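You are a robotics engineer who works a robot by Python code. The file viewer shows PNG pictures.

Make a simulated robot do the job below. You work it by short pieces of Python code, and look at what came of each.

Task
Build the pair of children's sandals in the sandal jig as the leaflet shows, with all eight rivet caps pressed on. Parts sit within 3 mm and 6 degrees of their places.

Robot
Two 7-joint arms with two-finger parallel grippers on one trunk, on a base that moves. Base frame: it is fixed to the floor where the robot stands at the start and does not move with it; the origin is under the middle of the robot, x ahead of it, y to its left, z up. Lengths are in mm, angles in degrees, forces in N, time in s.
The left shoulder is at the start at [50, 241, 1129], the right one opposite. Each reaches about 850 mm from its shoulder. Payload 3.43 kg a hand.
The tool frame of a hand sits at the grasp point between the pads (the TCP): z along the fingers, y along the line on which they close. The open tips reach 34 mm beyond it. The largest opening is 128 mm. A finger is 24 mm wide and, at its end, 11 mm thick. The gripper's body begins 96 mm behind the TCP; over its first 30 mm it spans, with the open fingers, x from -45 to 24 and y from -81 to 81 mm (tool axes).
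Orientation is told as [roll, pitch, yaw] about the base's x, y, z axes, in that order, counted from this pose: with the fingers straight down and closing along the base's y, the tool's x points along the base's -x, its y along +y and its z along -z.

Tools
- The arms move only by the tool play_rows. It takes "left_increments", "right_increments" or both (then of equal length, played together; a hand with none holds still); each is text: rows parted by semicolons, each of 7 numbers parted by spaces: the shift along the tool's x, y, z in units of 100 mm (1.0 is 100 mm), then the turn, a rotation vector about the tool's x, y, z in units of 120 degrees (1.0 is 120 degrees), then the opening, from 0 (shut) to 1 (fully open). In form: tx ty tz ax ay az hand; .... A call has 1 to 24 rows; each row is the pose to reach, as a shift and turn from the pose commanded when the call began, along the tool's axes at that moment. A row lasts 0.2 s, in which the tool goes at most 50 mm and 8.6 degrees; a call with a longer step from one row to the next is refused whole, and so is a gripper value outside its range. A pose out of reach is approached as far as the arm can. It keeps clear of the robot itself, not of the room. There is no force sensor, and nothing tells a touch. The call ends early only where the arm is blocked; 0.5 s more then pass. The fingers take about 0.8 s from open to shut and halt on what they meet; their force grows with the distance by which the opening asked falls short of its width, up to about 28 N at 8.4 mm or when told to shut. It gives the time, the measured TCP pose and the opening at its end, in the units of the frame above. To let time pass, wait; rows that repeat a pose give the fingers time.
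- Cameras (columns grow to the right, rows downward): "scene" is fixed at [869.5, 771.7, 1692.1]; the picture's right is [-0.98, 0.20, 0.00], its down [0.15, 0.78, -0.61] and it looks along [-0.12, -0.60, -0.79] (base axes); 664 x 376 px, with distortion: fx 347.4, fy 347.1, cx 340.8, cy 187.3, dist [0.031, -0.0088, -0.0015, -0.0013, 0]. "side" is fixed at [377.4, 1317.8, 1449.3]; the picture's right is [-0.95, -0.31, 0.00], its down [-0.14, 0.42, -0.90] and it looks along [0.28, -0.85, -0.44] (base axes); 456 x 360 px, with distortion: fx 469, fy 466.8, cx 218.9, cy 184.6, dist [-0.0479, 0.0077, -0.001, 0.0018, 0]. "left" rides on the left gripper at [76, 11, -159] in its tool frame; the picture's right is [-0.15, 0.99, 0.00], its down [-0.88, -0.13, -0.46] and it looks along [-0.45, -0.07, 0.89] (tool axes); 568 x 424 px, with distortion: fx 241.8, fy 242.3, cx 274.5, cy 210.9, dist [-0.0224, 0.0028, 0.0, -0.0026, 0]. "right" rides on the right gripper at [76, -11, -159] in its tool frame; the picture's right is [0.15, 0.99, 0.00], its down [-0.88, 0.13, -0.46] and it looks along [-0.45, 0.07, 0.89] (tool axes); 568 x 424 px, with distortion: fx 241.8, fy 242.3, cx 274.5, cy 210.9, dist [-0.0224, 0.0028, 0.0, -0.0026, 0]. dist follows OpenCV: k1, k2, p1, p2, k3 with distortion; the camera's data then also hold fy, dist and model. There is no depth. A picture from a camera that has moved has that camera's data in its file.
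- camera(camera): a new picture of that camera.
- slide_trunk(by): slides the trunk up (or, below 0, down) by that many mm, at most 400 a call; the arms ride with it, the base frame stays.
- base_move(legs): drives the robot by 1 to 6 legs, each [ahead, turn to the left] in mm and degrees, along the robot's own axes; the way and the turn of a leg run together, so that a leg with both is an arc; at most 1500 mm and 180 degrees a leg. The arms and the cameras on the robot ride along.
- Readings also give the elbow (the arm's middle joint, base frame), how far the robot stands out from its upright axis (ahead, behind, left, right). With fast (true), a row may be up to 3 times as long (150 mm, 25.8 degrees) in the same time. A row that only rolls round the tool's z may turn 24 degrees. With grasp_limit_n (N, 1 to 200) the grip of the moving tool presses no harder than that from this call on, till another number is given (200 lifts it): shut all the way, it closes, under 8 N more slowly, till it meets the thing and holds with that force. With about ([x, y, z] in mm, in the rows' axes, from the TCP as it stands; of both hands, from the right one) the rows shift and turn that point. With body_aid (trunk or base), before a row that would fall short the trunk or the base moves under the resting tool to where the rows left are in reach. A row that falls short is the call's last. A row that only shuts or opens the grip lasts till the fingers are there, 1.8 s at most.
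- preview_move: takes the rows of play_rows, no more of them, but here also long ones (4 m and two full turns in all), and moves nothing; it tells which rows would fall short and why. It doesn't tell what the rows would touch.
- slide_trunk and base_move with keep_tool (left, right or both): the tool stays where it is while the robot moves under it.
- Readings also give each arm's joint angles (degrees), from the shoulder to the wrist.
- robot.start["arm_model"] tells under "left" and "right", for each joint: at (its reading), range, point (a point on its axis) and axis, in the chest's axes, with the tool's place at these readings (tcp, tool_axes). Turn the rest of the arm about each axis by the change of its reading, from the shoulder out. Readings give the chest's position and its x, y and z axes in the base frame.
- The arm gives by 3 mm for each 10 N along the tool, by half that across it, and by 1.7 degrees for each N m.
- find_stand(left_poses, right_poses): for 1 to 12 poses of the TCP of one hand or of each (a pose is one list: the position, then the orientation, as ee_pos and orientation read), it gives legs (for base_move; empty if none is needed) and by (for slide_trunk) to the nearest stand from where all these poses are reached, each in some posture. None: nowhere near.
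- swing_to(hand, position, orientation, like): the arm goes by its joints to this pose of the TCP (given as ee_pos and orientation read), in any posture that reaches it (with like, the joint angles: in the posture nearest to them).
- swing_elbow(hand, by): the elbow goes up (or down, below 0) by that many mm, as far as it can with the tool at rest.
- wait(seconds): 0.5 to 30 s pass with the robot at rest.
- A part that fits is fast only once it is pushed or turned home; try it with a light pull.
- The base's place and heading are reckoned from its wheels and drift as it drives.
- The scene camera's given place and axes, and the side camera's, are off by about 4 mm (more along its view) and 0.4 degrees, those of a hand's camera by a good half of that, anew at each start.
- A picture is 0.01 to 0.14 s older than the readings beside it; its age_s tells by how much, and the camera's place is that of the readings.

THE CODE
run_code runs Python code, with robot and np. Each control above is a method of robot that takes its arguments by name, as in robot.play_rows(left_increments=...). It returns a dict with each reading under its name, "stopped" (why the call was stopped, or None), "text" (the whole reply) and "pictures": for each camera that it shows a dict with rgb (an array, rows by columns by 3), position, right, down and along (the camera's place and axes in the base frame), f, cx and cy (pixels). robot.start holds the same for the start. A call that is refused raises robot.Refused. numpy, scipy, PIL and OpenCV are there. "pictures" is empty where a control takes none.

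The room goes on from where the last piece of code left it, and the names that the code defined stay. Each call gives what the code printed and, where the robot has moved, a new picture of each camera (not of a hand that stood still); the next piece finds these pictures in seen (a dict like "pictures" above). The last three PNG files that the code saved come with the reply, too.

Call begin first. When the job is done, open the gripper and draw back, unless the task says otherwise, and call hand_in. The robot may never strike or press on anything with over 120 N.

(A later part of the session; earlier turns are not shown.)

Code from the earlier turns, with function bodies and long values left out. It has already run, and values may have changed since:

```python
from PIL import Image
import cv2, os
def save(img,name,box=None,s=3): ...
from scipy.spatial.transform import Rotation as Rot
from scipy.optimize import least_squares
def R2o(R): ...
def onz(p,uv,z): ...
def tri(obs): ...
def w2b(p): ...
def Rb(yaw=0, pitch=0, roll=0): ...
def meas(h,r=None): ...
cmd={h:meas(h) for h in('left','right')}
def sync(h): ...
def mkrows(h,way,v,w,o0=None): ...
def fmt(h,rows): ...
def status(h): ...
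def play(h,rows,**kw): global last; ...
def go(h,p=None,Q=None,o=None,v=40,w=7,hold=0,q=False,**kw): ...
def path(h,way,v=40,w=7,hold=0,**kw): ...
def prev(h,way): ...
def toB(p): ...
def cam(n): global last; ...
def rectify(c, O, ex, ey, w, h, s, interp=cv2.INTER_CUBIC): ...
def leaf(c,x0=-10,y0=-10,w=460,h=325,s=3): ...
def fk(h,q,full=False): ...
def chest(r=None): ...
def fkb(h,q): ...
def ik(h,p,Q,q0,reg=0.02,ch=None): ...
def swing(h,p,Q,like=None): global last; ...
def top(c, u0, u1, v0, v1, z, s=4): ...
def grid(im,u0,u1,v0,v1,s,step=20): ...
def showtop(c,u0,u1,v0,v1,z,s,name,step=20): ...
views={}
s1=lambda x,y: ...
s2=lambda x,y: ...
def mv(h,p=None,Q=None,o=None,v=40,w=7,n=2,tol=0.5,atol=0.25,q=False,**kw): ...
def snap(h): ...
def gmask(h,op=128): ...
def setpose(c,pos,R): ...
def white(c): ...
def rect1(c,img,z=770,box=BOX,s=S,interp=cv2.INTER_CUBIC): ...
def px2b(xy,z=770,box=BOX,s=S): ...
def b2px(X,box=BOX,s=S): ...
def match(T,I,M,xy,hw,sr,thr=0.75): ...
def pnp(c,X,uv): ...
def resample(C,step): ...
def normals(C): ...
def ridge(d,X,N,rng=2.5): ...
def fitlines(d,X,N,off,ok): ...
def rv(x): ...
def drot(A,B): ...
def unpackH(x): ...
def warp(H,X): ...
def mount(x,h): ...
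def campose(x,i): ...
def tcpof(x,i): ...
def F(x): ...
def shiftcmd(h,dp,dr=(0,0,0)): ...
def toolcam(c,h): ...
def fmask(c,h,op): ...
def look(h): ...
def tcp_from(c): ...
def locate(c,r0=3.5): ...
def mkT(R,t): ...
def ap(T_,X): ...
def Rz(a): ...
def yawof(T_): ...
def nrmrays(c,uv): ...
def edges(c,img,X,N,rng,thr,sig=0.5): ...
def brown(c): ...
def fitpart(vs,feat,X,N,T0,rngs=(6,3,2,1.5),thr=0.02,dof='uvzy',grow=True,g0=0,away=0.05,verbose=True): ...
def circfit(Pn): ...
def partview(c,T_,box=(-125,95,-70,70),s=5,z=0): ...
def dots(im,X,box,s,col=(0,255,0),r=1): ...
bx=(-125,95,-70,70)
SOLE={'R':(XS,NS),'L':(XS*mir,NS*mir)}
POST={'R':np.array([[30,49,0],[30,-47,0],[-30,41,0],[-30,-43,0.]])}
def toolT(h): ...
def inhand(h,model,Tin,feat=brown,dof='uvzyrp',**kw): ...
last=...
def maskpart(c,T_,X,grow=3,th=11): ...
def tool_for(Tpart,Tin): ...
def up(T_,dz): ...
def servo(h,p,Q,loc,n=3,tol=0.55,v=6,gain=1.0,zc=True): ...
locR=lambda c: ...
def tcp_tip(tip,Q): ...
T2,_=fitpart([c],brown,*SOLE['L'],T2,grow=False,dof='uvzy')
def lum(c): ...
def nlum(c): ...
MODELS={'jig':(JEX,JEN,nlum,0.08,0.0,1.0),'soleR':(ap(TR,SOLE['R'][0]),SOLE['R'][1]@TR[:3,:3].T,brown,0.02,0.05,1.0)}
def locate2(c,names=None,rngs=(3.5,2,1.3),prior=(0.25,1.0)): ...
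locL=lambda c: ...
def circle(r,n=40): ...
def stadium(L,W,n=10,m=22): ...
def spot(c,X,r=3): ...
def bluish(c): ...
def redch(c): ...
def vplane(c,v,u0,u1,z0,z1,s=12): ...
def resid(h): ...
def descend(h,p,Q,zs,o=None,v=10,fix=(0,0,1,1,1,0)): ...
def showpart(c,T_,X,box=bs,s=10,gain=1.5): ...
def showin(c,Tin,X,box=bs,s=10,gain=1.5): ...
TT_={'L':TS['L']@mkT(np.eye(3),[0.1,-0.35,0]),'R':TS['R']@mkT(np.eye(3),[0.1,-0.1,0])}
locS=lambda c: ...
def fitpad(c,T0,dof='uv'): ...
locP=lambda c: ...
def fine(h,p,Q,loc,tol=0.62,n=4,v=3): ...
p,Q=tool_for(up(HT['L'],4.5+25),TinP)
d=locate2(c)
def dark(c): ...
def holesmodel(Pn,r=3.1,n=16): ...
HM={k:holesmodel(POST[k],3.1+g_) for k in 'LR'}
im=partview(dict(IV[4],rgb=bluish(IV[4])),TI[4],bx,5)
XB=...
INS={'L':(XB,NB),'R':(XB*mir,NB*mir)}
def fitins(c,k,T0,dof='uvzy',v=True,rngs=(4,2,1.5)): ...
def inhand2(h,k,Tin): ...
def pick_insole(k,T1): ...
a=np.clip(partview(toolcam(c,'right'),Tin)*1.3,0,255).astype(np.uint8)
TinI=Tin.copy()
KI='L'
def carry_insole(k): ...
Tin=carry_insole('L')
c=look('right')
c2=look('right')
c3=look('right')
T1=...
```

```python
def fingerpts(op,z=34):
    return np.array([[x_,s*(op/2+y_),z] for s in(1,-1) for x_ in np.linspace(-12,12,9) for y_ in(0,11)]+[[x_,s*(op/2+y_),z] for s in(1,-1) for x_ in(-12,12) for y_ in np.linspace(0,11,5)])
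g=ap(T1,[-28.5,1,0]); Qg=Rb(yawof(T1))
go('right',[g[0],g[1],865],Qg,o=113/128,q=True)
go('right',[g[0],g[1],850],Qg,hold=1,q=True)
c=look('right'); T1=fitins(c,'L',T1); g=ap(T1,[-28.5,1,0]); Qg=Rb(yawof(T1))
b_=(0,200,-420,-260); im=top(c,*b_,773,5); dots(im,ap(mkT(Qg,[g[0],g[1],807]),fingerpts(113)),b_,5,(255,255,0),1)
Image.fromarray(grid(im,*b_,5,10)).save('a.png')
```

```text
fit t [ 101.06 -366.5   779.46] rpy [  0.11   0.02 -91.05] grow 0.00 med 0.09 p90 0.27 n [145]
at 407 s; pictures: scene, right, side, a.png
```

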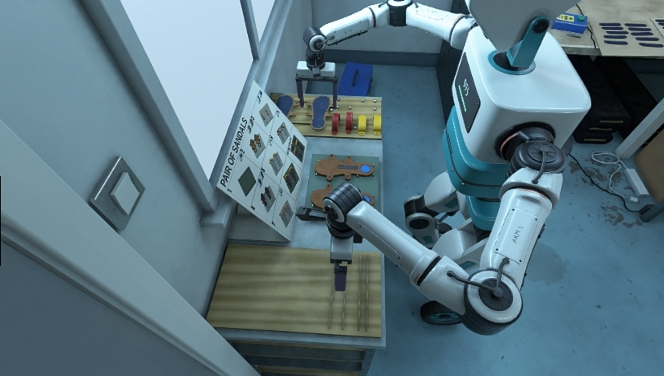

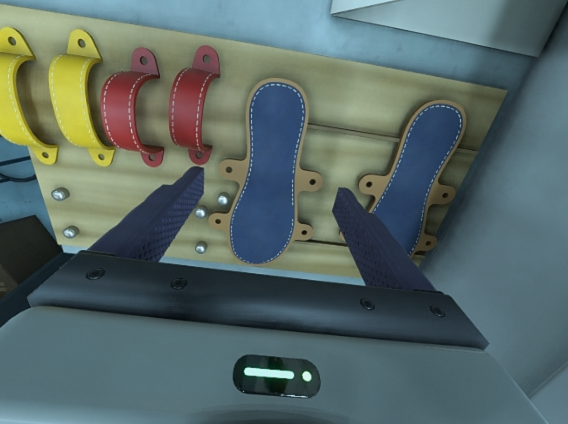

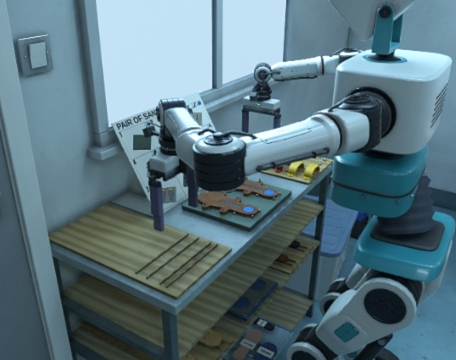

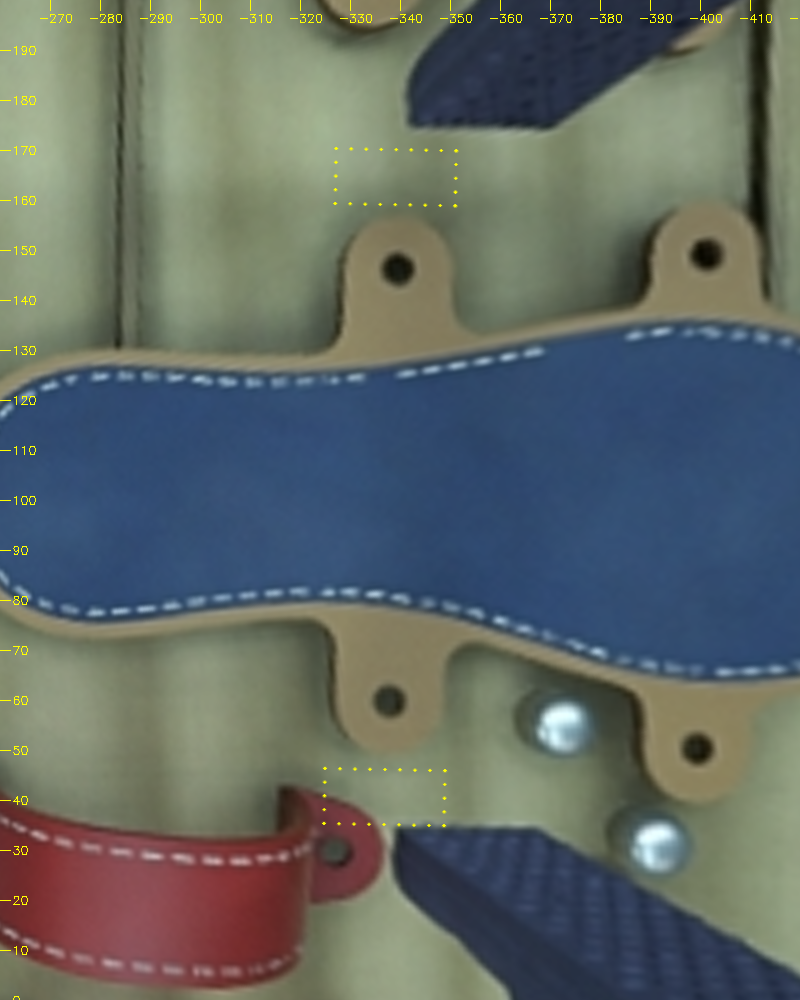

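```python
go('right',[g[0],g[1],820],Qg,v=10,hold=1,q=True)
T1=fitins(look('right'),'L',T1); g=ap(T1,[-28.5,1,0]); Qg=Rb(yawof(T1))
go('right',[g[0],g[1],g[2]+27.7],Qg,v=4,hold=1)
T1=fitins(look('right'),'L',T1); print(cmd['right'][0]-T1[:3,3])
go('right',o=0,hold=3)
Tin=np.linalg.inv(toolT('right'))@T1; p0=cmd['right'][0].copy()
for dp,v_ in [((0,0,0),3),((0,0,3),3),((0,0,8),3),((18,0,8),6),((18,0,20),12),((18,0,6),14),((18,0,22),16),((18,-8,8),16),((18,0,8),16)]:
    go('right',p0+dp,v=v_,hold=1,q=True); Tin,c=inhand2('right','L',Tin)
    assert c['open']>95
a=np.clip(partview(toolcam(c,'right'),Tin)*1.3,0,255).astype(np.uint8); dots(a,XB,bx,5,(255,0,0),0.8); dots(a,HM['L'][0],bx,5,(0,255,0),0.7); Image.fromarray(a).save('a.png')
```

```text
fit t [ 100.98 -366.64  780.44] rpy [  0.11   0.02 -91.08] grow 0.00 med 0.07 p90 0.17 n [124]
right pos [ 102.21 -338.75  808.1 ] err [-0.32 -0.59 -0.05] rpy [  0.    0.3 -91.1] angerr [ 0.3  -0.01 -0.02] open 112.7 t 409.2
fit t [ 100.86 -365.51  780.49] rpy [  0.11   0.02 -91.12] grow 0.00 med 0.07 p90 0.17 n [118]
[ 1.67 27.35 27.66]
right pos [ 102.11 -338.78  807.9 ] err [-0.41 -0.62 -0.25] rpy [  0.    0.3 -91.1] angerr [ 0.3  -0.01 -0.02] open 103.4 t 410.6
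open 103.4 in hand [-27.49  -0.56  27.44] rpy [  0.72   0.09 -91.25]
open 103.4 in hand [-27.49  -0.56  27.44] rpy [  0.72   0.11 -91.25]
open 103.4 in hand [-27.49  -0.56  27.44] rpy [  0.66   0.11 -91.25]
open 103.4 in hand [-27.49  -0.56  27.44] rpy [  0.7    0.09 -91.24]
open 103.4 in hand [-27.49  -0.56  27.43] rpy [  0.73   0.08 -91.25]
open 103.4 in hand [-27.49  -0.57  27.46] rpy [  0.73   0.12 -91.24]
open 103.4 in hand [-27.49  -0.56  27.42] rpy [  0.72   0.12 -91.25]
open 103.4 in hand [-27.49  -0.56  27.43] rpy [  0.73   0.1  -91.25]
open 103.4 in hand [-27.49  -0.56  27.45] rpy [  0.67   0.11 -91.24]
at 417 s; pictures: scene, right, side, a.png
```

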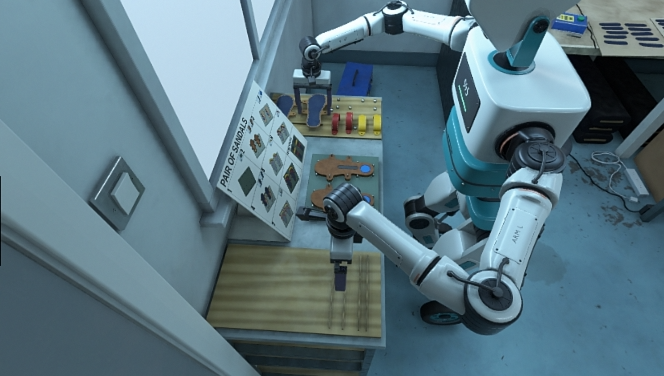

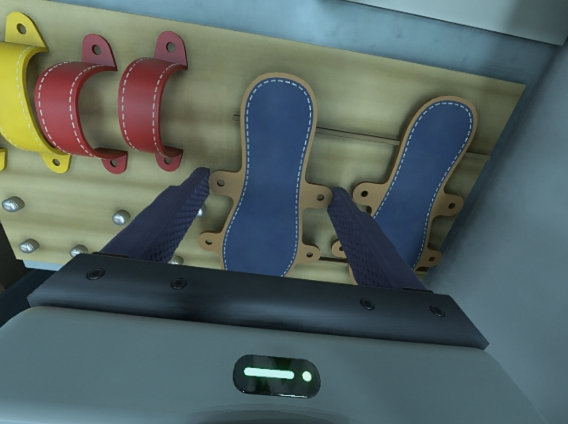

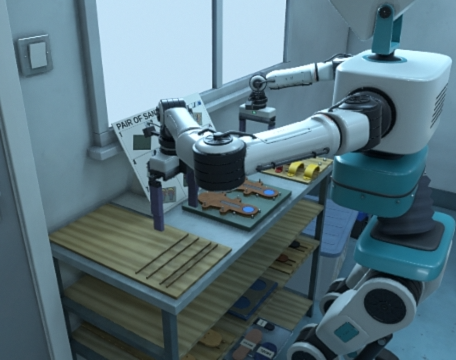

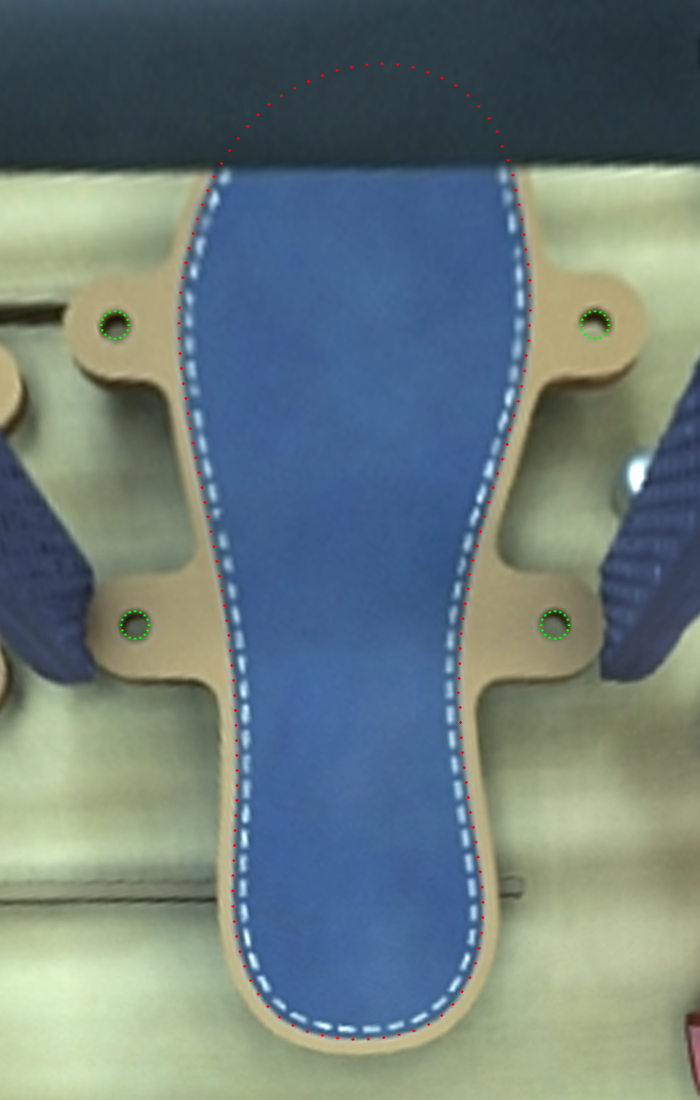

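```python
TinI=Tin.copy(); KI='L'
def carry_insole(k):
    p0=cmd['right'][0]
    go('right',[p0[0],p0[1],840],v=6,q=True); go('right',[p0[0],p0[1],866],v=6,q=True); Tin,c=inhand2('right',k,TinI); assert c['open']>95
    go('right',[50,-320,866],Rb(-45),v=12,w=4,q=True); Tin,c=inhand2('right',k,TinI); assert c['open']>95
    go('right',[-25,-200,866],Rb(0),v=12,w=4,q=True); Tin,c=inhand2('right',k,TinI); assert c['open']>95
    p,Q=tool_for(up(TT_[k],40),TinI)
    go('right',[p[0],p[1],862],Q,v=14,w=4,q=True); Tin,c=inhand2('right',k,TinI)
    return Tin
Tin=carry_insole('L')
locI=lambda c: locate2(maskpart(c,toolT('right')@TinI,SOLE[KI][0],th=4))
p,Q=tool_for(up(TT_['L'],30),TinI); print(p,R2o(Q))
d=servo('right',p,Q,locI,n=3,v=8,gain=0.8)
PT={k:ap(TT_[k],POST[k]+[0,0,13.7]) for k in 'LR'}
def postcheck(d):
    for k in 'LR':
        for X in PT[k]:
            s_=spot(d,X)
            if s_ is not None: print(k,X,onz(d,s_,X[2])[0]-X)
postcheck(d)
im=top(d,-120,100,-125,145,802.7,4); Image.fromarray(dots(im,np.vstack([PT['L'],PT['R']]),(-120,100,-125,145),4,(255,0,0),1)).save('a.png')
```

```text
open 103.4 in hand [-27.49  -0.55  27.54] rpy [  0.65   0.23 -91.24]
open 103.3 in hand [-29.23  -1.75  29.02] rpy [ -0.15   2.63 -47.42]
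open 103.3 in hand [-29.24  -1.75  29.17] rpy [-0.24  2.61 -2.42]
open 103.3 in hand [-29.25  -1.73  29.36] rpy [-0.68  2.6  -2.59]
[-21.21  77.78 846.39] [-0.67 -0.11 -0.15]
  z 846.4 err [ 0.35 -0.17 -0.01] [-0.11 -0.05 -0.11] (0.145, [68, 92, 4])
R [  34.92 -106.06  802.7 ] [ 0.38 -0.48  0.  ]
R [-23.78 -17.19 802.7 ] [ 0.5  -0.24  0.  ]
R [ -25.01 -101.18  802.7 ] [ 0.51 -0.68  0.  ]
at 431 s; pictures: scene, right, side, a.png
```

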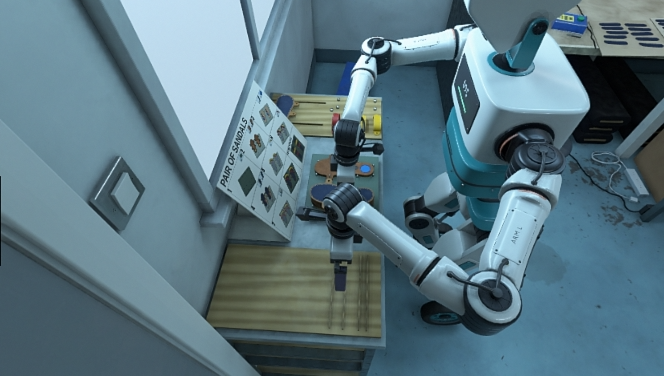

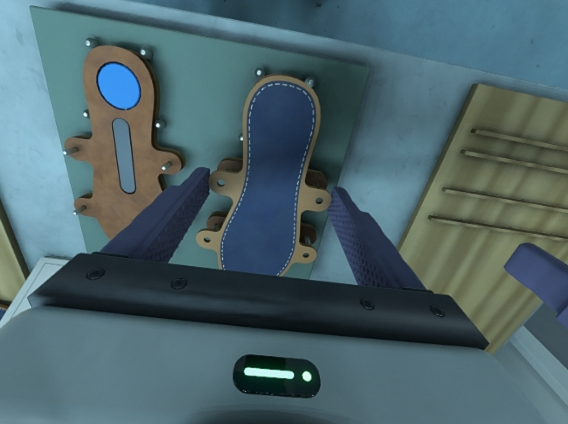

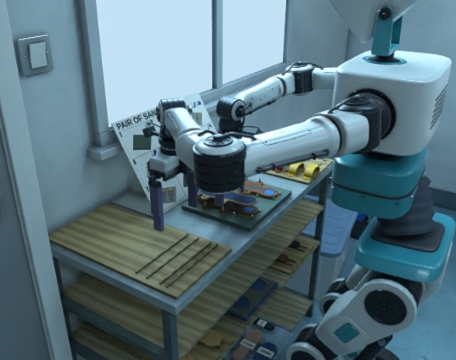

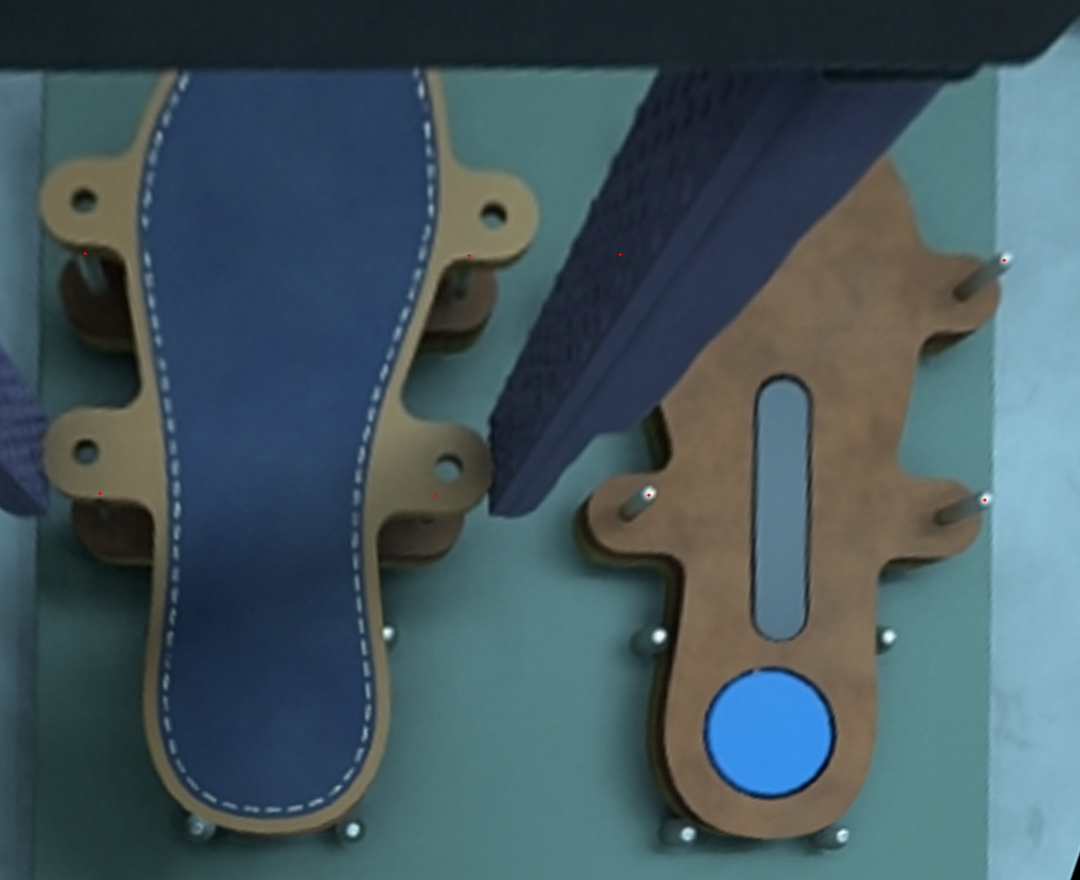

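```python
def tan_(c):
    a=cv2.GaussianBlur(c['rgb'].astype(np.float32),(0,0),0.4); return -np.log(a[...,0]+40)
def fit_multi(c,parts,T0,rngs=(2,1.3,1.0),dof='uvzyrp'):
    T_=T0.copy(); Fs=[p_[2](c) for p_ in parts]
    for rr in rngs:
        ob=[]
        for (X,N,ft,thr,wt),f_ in zip(parts,Fs):
            Xw=ap(T_,X);Nw=N@T_[:3,:3].T; off,ok=edges(c,f_,Xw,Nw,rr,thr); ob.append((Xw[ok]+Nw[ok]*off[ok,None]-c['position'],X[ok],N[ok],wt))
        cen=T_[:3,3].copy()
        def mk(x):
            y=dict(zip(dof,x)); R=Rot.from_rotvec(np.array([y.get('r',0),y.get('p',0),y.get('y',0)])/60).as_matrix()
            return mkT(R,cen-R@cen+[y.get('u',0),y.get('v',0),y.get('z',0)])@T_
        def f(x):
            Ti=np.linalg.inv(mk(x)); pl=ap(Ti,c['position']); out=[]
            for dd,X,N,wt in ob:
                dl=dd@Ti[:3,:3].T; Y=pl+dl*((X[:,2]-pl[2])/dl[:,2])[:,None]; out.append(wt*((Y-X)*N).sum(1))
            return np.r_[np.concatenate(out),1e-3*x]
        s=least_squares(f,np.zeros(len(dof)),loss='soft_l1',f_scale=0.2); T_=mk(s.x)
    return T_,(round(float(np.median(np.abs(s.fun))),3),[len(o[1]) for o in ob])
def inhand3(h,k,Tin,c=None):
    c=c or look(h); Tt=mkT(*tcp_from(c)[::-1]); Tv=fitins(c,k,Tt@Tin,'uvzyrp',False); Tv,e=fit_multi(c,[(*INS[k],bluish,0.05,1.0),(*HM[k],tan_,0.08,1.0)],Tv); Ti=np.linalg.inv(Tt)@Tv
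    print('open',c['open'],'in hand',Ti[:3,3],'rpy',Rot.from_matrix(Tv[:3,:3]).as_euler('xyz',degrees=True),e); return Ti,c
TinI,c=inhand3('right','L',Tin)
p,Q=tool_for(up(TT_['L'],28),TinI); print(p,R2o(Q))
go('right',p,Q,v=3,w=1,hold=1,q=True)
TinI,c=inhand3('right','L',TinI)
p,Q=tool_for(up(TT_['L'],23),TinI); print(p,R2o(Q))
d=servo('right',p,Q,locI,n=3,v=3,gain=0.8); postcheck(d)
Tin,c=inhand3('right','L',TinI,d)
a=np.clip(partview(toolcam(c,'right'),Tin)*1.3,0,255).astype(np.uint8); dots(a,XB,bx,5,(255,0,0),0.8); dots(a,HM['L'][0],bx,5,(0,255,0),0.7); Image.fromarray(a).save('a.png')
```

```text
open 103.3 in hand [-29.26  -1.73  29.38] rpy [-0.81  2.7  -2.59] (0.09, [119, 55])
[-24.4   77.43 844.89] [ 0.02 -2.84  2.09]
open 103.3 in hand [-29.26  -1.73  29.4 ] rpy [ 0.01 -0.01 -0.31] (0.077, [119, 55])
[-24.4   77.44 839.92] [ 0.02 -2.83  2.09]
  z 839.9 err [-0.61  0.84  0.44] [-0.17 -0.05 -0.21] (0.151, [70, 94, 1])
  z 839.9 err [ 0.41 -0.1   0.3 ] [-0.17 -0.06 -0.21] (0.151, [70, 94, 1])
  z 839.9 err [ 0.56 -0.09 -0.47] [-0.08 -0.04  0.25] (0.15, [69, 96, 3])
R [  34.92 -106.06  802.7 ] [ 0.41 -0.79  0.  ]
R [-23.78 -17.19 802.7 ] [ 0.56 -0.16  0.  ]
R [ -25.01 -101.18  802.7 ] [ 0.27 -0.57  0.  ]
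open 103.3 in hand [-29.26  -1.73  29.4 ] rpy [-0.08 -0.04 -0.06] (0.0, [0, 0])
at 434 s; pictures: scene, right, side, a.png
```

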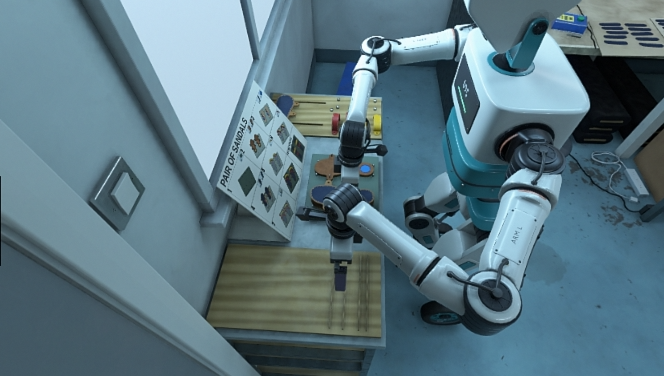

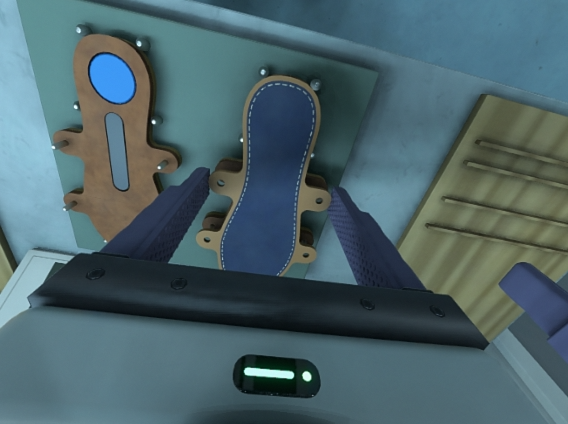

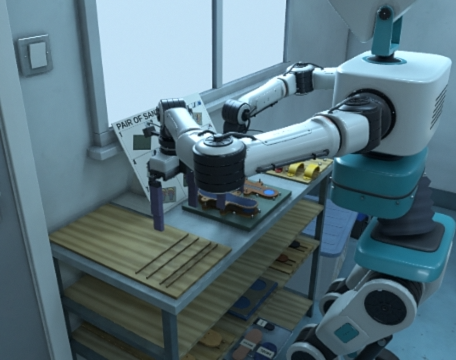

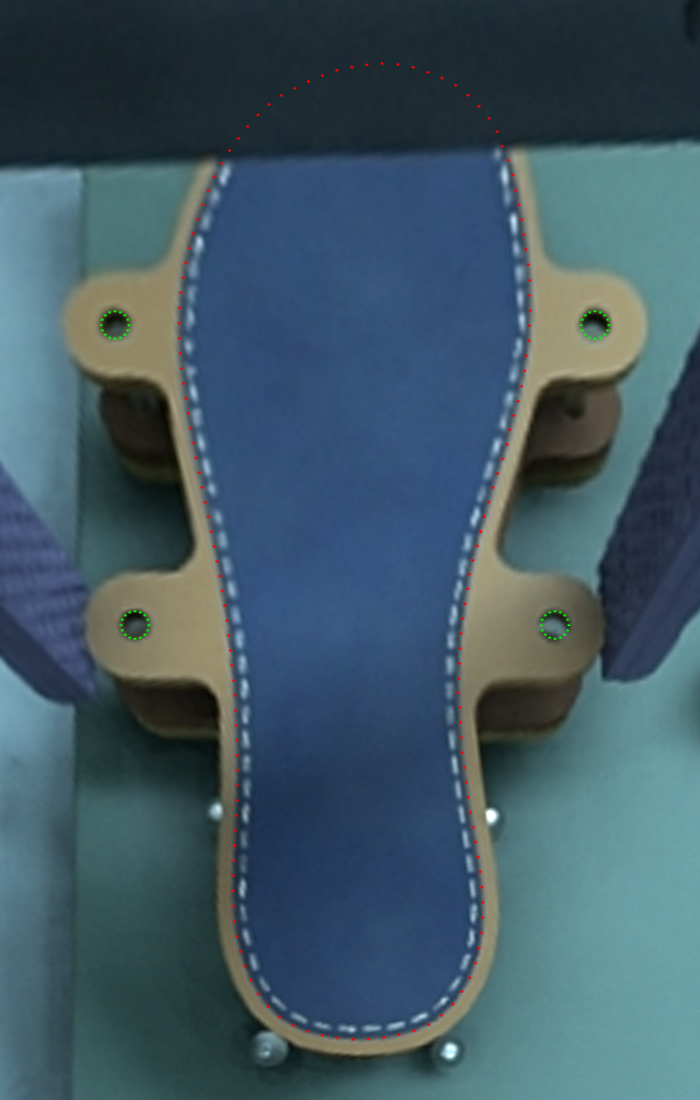

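```python
def place_step(h,Ttarget,Tin,loc,pts,tol=0.62,n=4,v=2):
    """go to the pose that puts the part at Ttarget; nudge until the points pts (part frame) are within tol"""
    p,Q=tool_for(Ttarget,Tin)
    for i in range(n):
        go(h,p,Q,v=v,hold=1,q=True); c=look(h); d=loc(c); pt,Qt=tcp_from(d)
        E=ap(mkT(Qt,pt)@Tin,pts)-ap(Ttarget,pts); e=E.mean(0); a=drot(Qt,Q)
        print('  z %.1f err'%Ttarget[2,3],e,'worst %.2f'%np.linalg.norm(E[:,:2],axis=1).max(),a,d['rms'])
        if (np.abs(e[:2]).max()<tol and abs(a[2])<0.32) or i==n-1: break
        s=np.where(np.abs(e[:2])>=tol,np.sign(e[:2])*np.maximum(0.35,np.abs(e[:2])-0.55),0); shiftcmd(h,[*s,0],[0,0,np.sign(a[2])*max(0.15,abs(a[2])-0.27) if abs(a[2])>=0.32 else 0])
    d['M0']=c['M']; return d,e
def unmask(d): return dict(d,M=d['M0'])
ims=[]
for dz in [21,19.5,18,16.5,15,13]:
    d,e=place_step('right',up(TT_['L'],dz),TinI,locI,POST['L'],n=4 if dz>19 else 1)
    Tin,c=inhand3('right','L',TinI,unmask(d))
    ims.append(np.clip(partview(toolcam(c,'right'),TinI,(-45,45,-62,62),5)*1.4,0,255).astype(np.uint8))
    if np.abs(ap(Tin,POST['L'])-ap(TinI,POST['L'])).max()>1.0 or e[2]>1.6: print('contact'); break
while len(ims)<6: ims.append(ims[0]*0)
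Image.fromarray(np.vstack([np.hstack(ims[i:i+2]) for i in(0,2,4)])).save('a.png')
```

```text
z 810.0 err [ 0.47 -0.17  0.06] worst 0.76 [-0.13 -0.05  0.3 ] (0.156, [70, 96, 1])
open 103.3 in hand [-29.26  -1.74  29.4 ] rpy [-0.03 -0.05 -0.03] (0.081, [119, 60])
  z 808.5 err [-0.34  0.08  0.26] worst 0.60 [-0.16 -0.05  0.26] (0.154, [65, 94])
open 103.3 in hand [-29.27  -1.74  29.35] rpy [-0.16  0.08 -0.05] (0.069, [119, 57])
  z 807.0 err [ 0.01  0.02 -0.  ] worst 0.30 [-0.13 -0.03  0.28] (0.162, [63, 95])
open 103.3 in hand [-29.24  -1.72  29.39] rpy [-0.21 -0.11 -0.03] (0.073, [119, 51])
  z 805.5 err [ 0.02 -0.21  0.39] worst 0.43 [-0.16 -0.04  0.3 ] (0.15, [63, 94])
open 103.3 in hand [-29.22  -1.71  29.45] rpy [-0.36 -0.2  -0.02] (0.077, [119, 53])
  z 804.0 err [ 0.07 -0.42 -0.28] worst 0.57 [-0.1  -0.01  0.2 ] (0.162, [64, 93])
open 103.3 in hand [-29.23  -1.74  29.45] rpy [ 0.17 -0.29 -0.14] (0.113, [119, 61])
  z 802.0 err [ 0.02 -0.45  0.24] worst 0.59 [-0.16 -0.05  0.22] (0.159, [64, 94])
open 103.3 in hand [-29.24  -1.74  29.29] rpy [-0.1  -0.4  -0.12] (0.122, [119, 60])
at 437 s; pictures: scene, right, side, a.png
```

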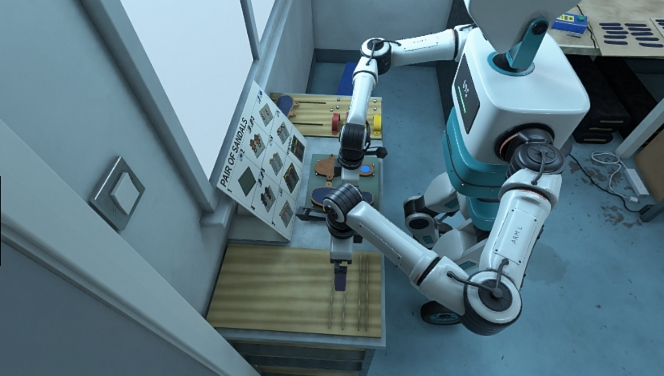

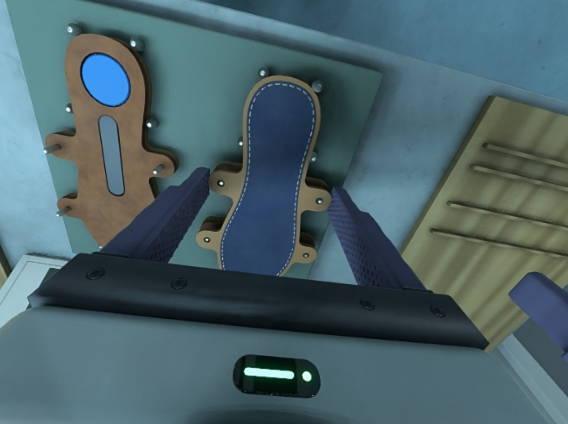

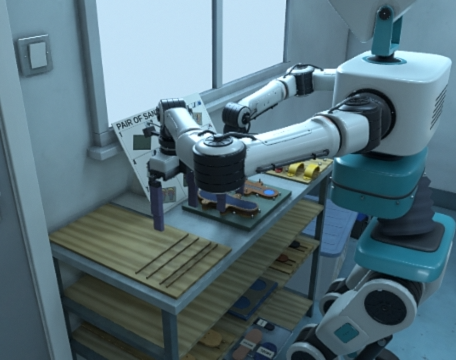

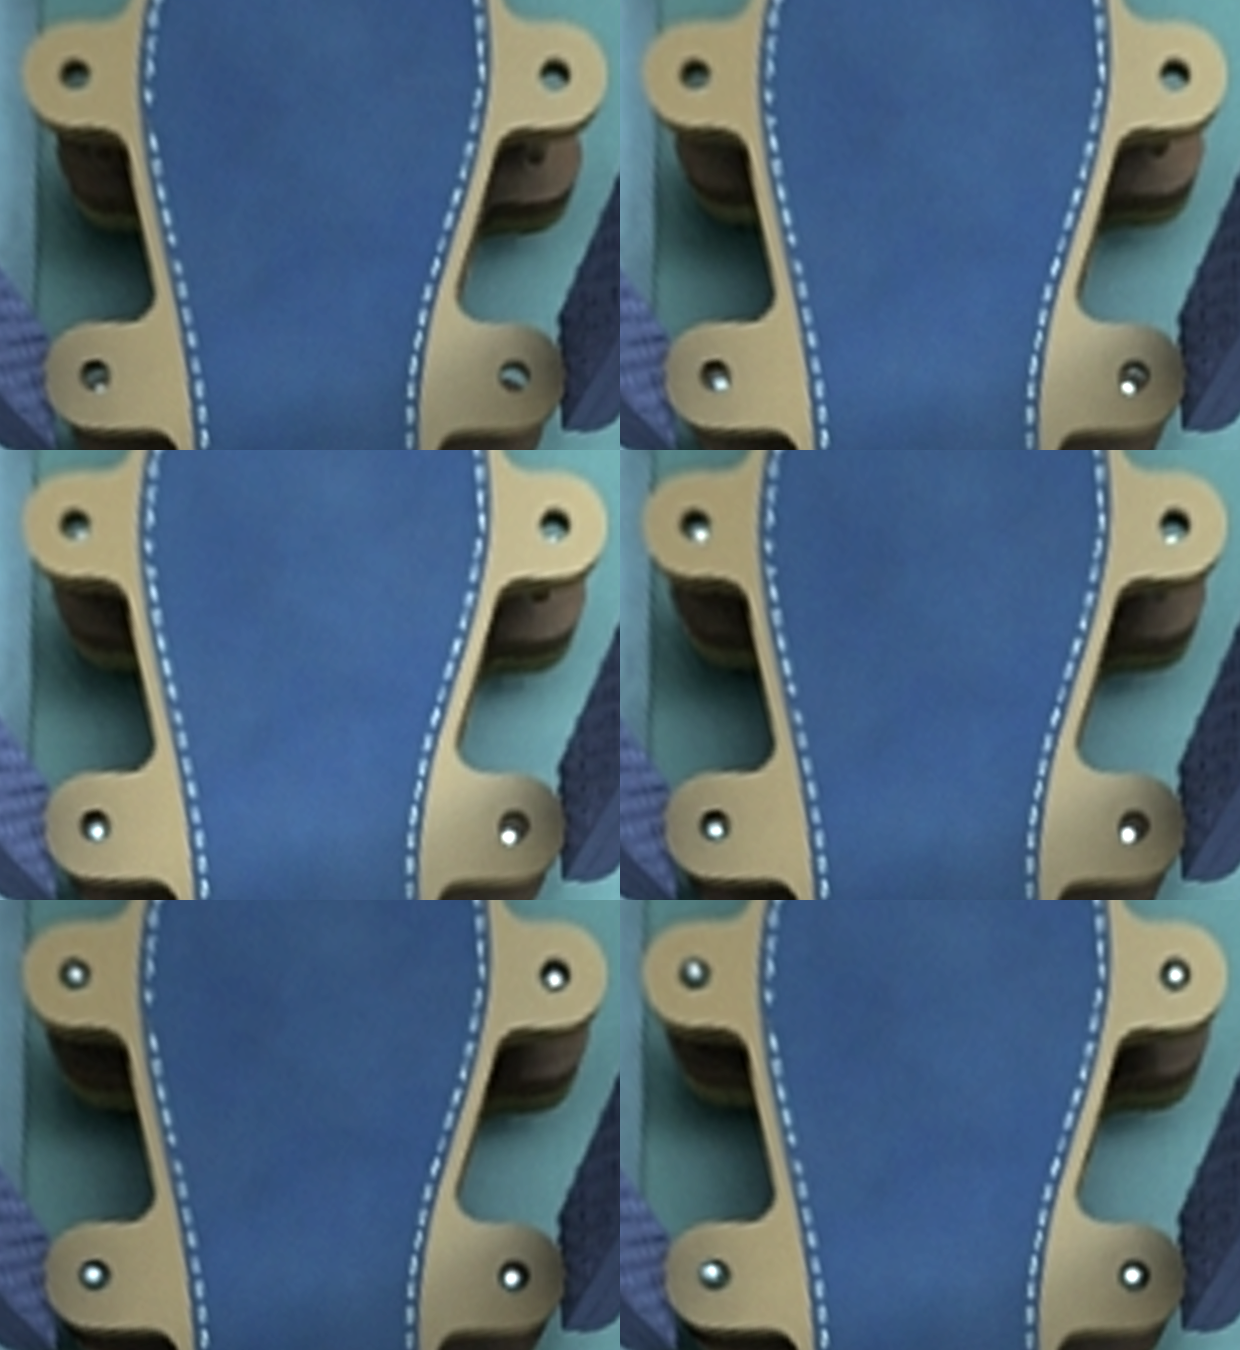

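```python
for dz in [10,7.5]:
    d,e=place_step('right',up(TT_['L'],dz),TinI,locI,POST['L'],n=1,v=3); Tin=inhand2('right','L',TinI)[0]
go('right',o=112/128,hold=3)
p=cmd['right'][0].copy(); go('right',p+[0,0,30],v=6,q=True)
go('right',[10,20,865],Rb(0),o=1,hold=2,q=True)
c=look('right'); d=locate2(c,['jig','soleR']); print(d['rms'],tcp_from(d)[0]-cmd['right'][0])
TIL=fitins(d,'L',up(TT_['L'],3.5),'uvzyrp'); print(TT_['L'][:3,3],yawof(TT_['L']))
Image.fromarray(np.clip(top(d,-120,100,-125,145,792,4)*1.2,0,255).astype(np.uint8)).save('a.png')
```

```text
z 799.0 err [-0.04 -0.45 -0.02] worst 0.63 [-0.12 -0.04  0.26] (0.164, [66, 94])
open 103.3 in hand [-29.24  -1.73  29.34] rpy [ 0.05 -0.13 -0.32]
  z 796.5 err [-0.03 -0.51  0.06] worst 0.66 [-0.13 -0.04  0.23] (0.164, [59, 92])
open 103.3 in hand [-29.25  -1.74  29.34] rpy [ 0.14 -0.13 -0.33]
right pos [-24.36  78.28 823.6 ] err [ 0.04  0.84 -0.82] rpy [-0.1 -2.9  2.5] angerr [-0.11 -0.07  0.4 ] open 112.3 t 440.0
(0.111, [104, 141]) [ 0.43 -1.9   0.66]
fit t [  6.29  76.44 793.27] rpy [0.13 0.17 0.01] grow 0.00 med 0.09 p90 0.26 n [132]
[  6.32  76.83 789.  ] -0.3110072927121615
at 442 s; pictures: scene, right, side, a.png
```

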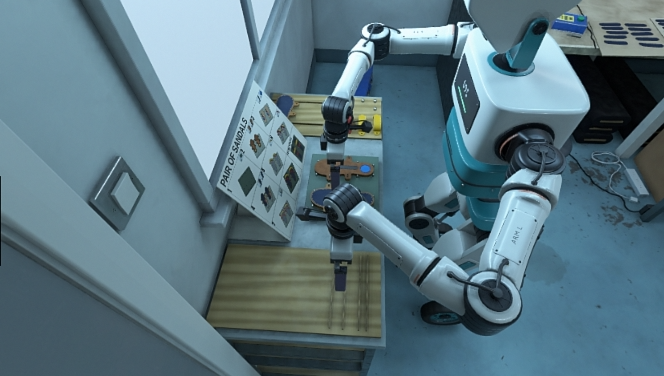

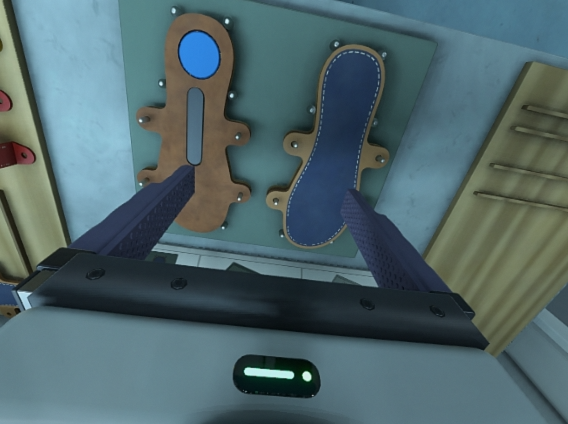

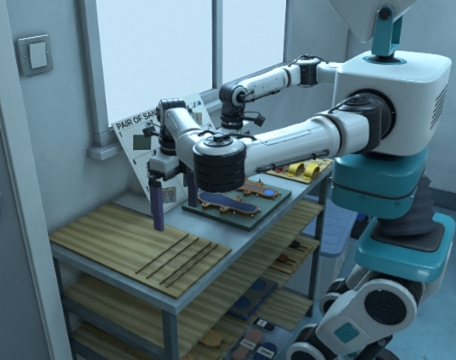

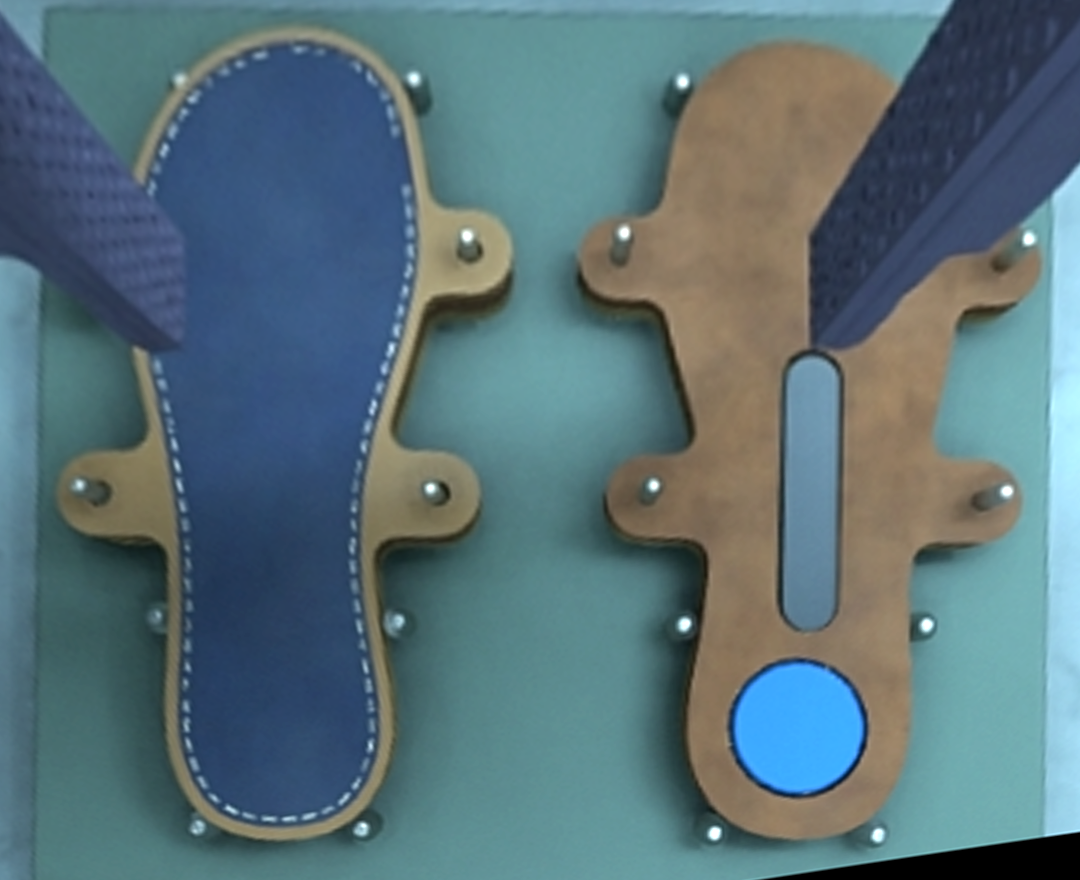

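```python
shiftcmd('right',[0.3,-1.2,0.3])
KV=[d]
for pp,QQ in [([30,-20,865],Rb(0)),([0,40,865],Rb(-90)),([-10,10,865],Rb(-180))]:
    go('right',pp,QQ,hold=2,q=True); KV.append(locate2(look('right'),['jig','soleR']))
TIL=fitpart(KV,bluish,*INS['L'],TIL,rngs=(2,1.5),thr=0.05,away=2,dof='uvzy',grow=False)[0]
for d_ in KV: fitins(d_,'L',TIL,'uvzy')
TIL=mkT(Rz(yawof(TIL)),TIL[:3,3])
MODELS.pop('soleL'); MODELS['insL']=(ap(TIL,INS['L'][0]),INS['L'][1]@TIL[:3,:3].T,bluish,0.05,2,1.0)
KV=[locate2(d_) for d_ in KV]
def tripost(vs,k):
    out=[]
    for X in PT[k]:
        for it in range(2):
            ob=[(c,spot(c,X)) for c in vs]; ob=[o for o in ob if o[1] is not None]; X,e=tri(ob)
        out.append(X)
    return np.array(out)
for k in 'LR': print(k,tripost(KV,k)-PT[k])
go('right',[0,-150,880],Rb(-90),q=True)
go('right',[110,-335,870],Rb(0,-10),o=40/128,q=True)
go('right',[165,-335,850],Rb(0,-10),o=100/128,hold=2)
c=look('right')
for nm in 'LR': T2=fitins(c,nm,mkT(Rz(-90.3),[246,-361.5,779.4]),'uvzy',rngs=(6,4,2,1.5))
a=np.clip(partview(c,T2)*1.5,0,255).astype(np.uint8); dots(a,INS['R'][0],bx,5,(255,0,0),0.8); dots(a,HM['R'][0],bx,5,(0,255,0),0.7); Image.fromarray(a).save('a.png')
```

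```text
fit t [  6.26  76.33 793.61] rpy [0.13 0.17 0.11] grow 0.00 med 0.14 p90 0.33 n [133, 130, 150, 127]
fit t [  6.29  76.44 793.27] rpy [0.13 0.17 0.01] grow 0.00 med 0.09 p90 0.26 n [132]
fit t [  5.98  76.33 793.68] rpy [0.13 0.17 0.17] grow 0.00 med 0.09 p90 0.23 n [131]
fit t [  6.48  76.32 793.81] rpy [0.13 0.17 0.18] grow 0.00 med 0.08 p90 0.20 n [150]
fit t [  6.22  76.44 792.98] rpy [0.13 0.17 0.06] grow 0.00 med 0.16 p90 0.36 n [126]
L [[-0.36 -0.43  0.51]
 [ 0.02 -0.53  0.07]
 [-0.37 -0.18  0.37]
 [-0.   -0.22  0.01]]
Traceback (most recent call last):
  File "code69", line 18, in <module>
    for k in 'LR': print(k,tripost(KV,k)-PT[k])
                           ~~~~~~~^^^^^^
  File "code69", line 15, in tripost
    ob=[(c,spot(c,X)) for c in vs]; ob=[o for o in ob if o[1] is not None]; X,e=tri(ob)
                                                                                ~~~^^^^
  File "code2", line 29, in tri
    X=np.linalg.solve(A,b)
numpy.linalg.LinAlgError: Singular matrix
at 449 s; pictures: scene, right, side
```

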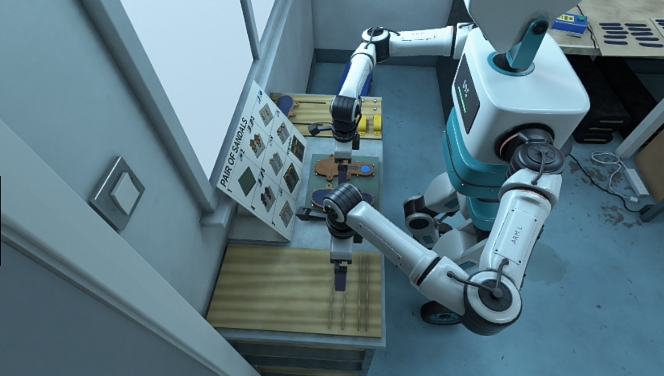

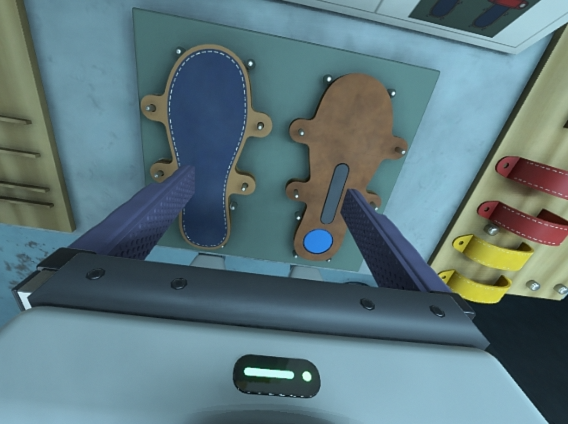

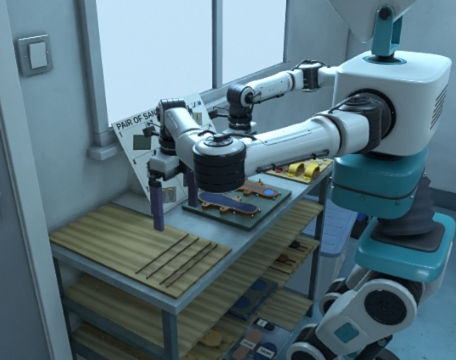

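```python
def tripost(vs,k):
    out=[]
    for X in PT[k]:
        ob=[(c,spot(c,X)) for c in vs]; ob=[o for o in ob if o[1] is not None]
        out.append(tri(ob)[0] if len(ob)>1 else np.full(3,np.nan))
    return np.array(out)
print(tripost(KV,'R')-PT['R'])
go('right',[0,-150,885],Rb(-90),q=True)
go('right',[100,-335,885],Rb(0,-10),o=100/128,q=True)
go('right',[165,-335,850],Rb(0,-10),hold=2)
c=look('right')
for nm in 'LR': T2=fitins(c,nm,mkT(Rz(-90.3),[246,-361.5,779.4]),'uvzy',rngs=(6,4,2,1.5))
a=np.clip(partview(c,T2)*1.5,0,255).astype(np.uint8); dots(a,INS['R'][0],bx,5,(255,0,0),0.8); dots(a,HM['R'][0],bx,5,(0,255,0),0.7); Image.fromarray(a).save('a.png')
```

```text
[[ 0.13 -0.12  0.65]
 [  nan   nan   nan]
 [ 0.27 -0.21  0.3 ]
 [ 0.17 -0.29 -0.09]]
right pos [ 168.06 -332.85  848.4 ] err [ 3.06  2.15 -1.6 ] rpy [ 0.  -9.9  0.3] angerr [-0.   0.1  0.3] open 99.8 t 456.5
fit t [ 235.17 -365.03  787.57] rpy [  0.     0.   -91.96] grow 0.00 med 0.68 p90 1.18 n [71]
fit t [ 246.41 -363.51  775.19] rpy [  0.     0.   -91.05] grow 0.00 med 0.28 p90 1.00 n [95]
at 456 s; pictures: scene, right, side, a.png
```

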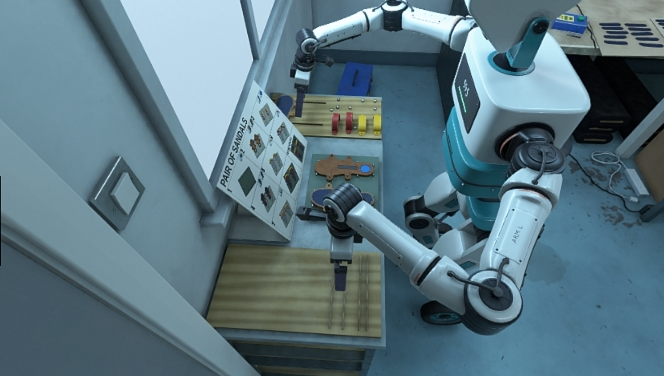

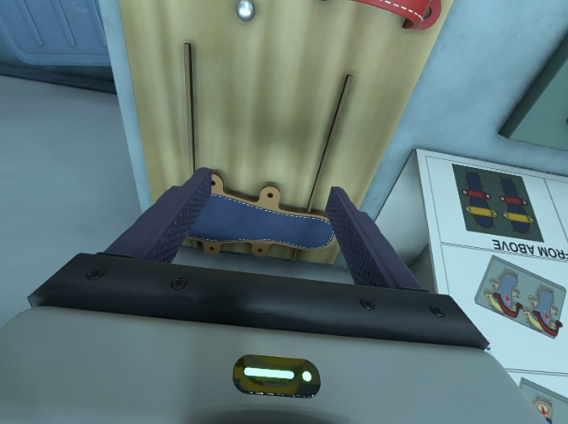

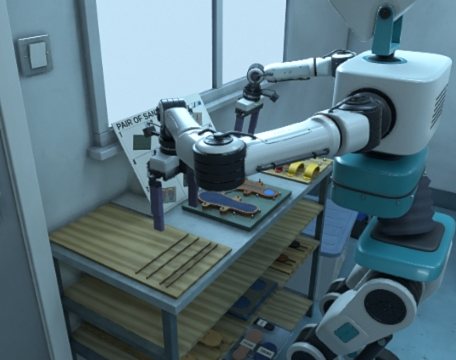

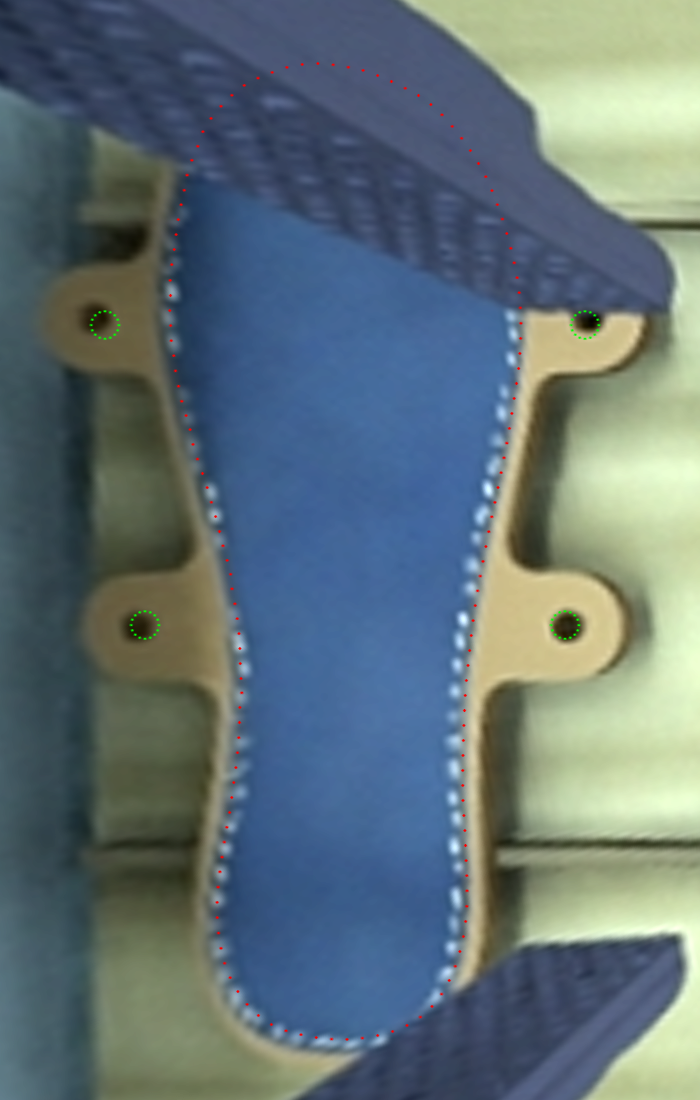

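```python
T2=fitpart([c],dark,*HM['R'],mkT(Rz(-90.8),[243.5,-363.5,780]),rngs=(3,2,1.5),thr=0.06,away=2,dof='uvy',grow=False)[0]
T2=fitins(c,'R',T2,'uvzy',rngs=(2,1.5))
t=ap(T2,[-30,-48,0]); Q=Rb(yawof(T2)+90,-10); print(t)
go('right',tcp_tip([t[0],t[1],795],Q),Q,o=36/128,hold=1)
go('right',tcp_tip([t[0],t[1],773.6],Q),v=5,hold=1)
a=look('right')['rgb']
go('right',o=0,hold=3)
go('right',tcp_tip([t[0]-20,t[1],773.6],Q),v=5,hold=1)
b=look('right')['rgb']
if last['right_opening']>15:
    go('right',tcp_tip([t[0]-113,t[1],773.6],Q),v=8,hold=1)
c=look('right'); save(np.hstack([a[60:290,130:420],c['rgb'][60:290,130:420]]),'a.png',None,2.4)
```

```text
fit t [ 242.87 -363.41  780.  ] rpy [  0.     0.   -91.05] grow 0.00 med 0.09 p90 0.36 n [48]
fit t [ 245.46 -363.99  776.38] rpy [  0.     0.   -90.99] grow 0.00 med 0.29 p90 1.00 n [95]
[ 197.99 -333.16  776.38]
right pos [ 196.97 -330.33  826.5 ] err [ 4.88  2.73 -1.98] rpy [  0.2 -10.2  -0.5] angerr [ 0.19 -0.2   0.53] open 36.2 t 457.4
right pos [ 193.59 -329.67  806.4 ] err [ 1.5   3.4  -0.68] rpy [  0.  -10.3  -0.6] angerr [-0.   -0.3   0.39] open 36.2 t 459.0
right pos [ 193.69 -329.64  806.4 ] err [ 1.6   3.42 -0.68] rpy [  0.1 -10.3  -0.6] angerr [ 0.09 -0.3   0.41] open 20.5 t 460.3
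right pos [ 174.86 -331.58  806.5 ] err [ 2.78  1.48 -0.58] rpy [  0.1 -10.1  -0.6] angerr [ 0.1  -0.1   0.41] open 20.5 t 461.5
right pos [  81.39 -332.32  806.9 ] err [ 2.31  0.74 -0.18] rpy [  0.2 -10.3  -0.6] angerr [ 0.19 -0.3   0.43] open 20.5 t 464.3
at 464 s; pictures: scene, right, side, a.png
```

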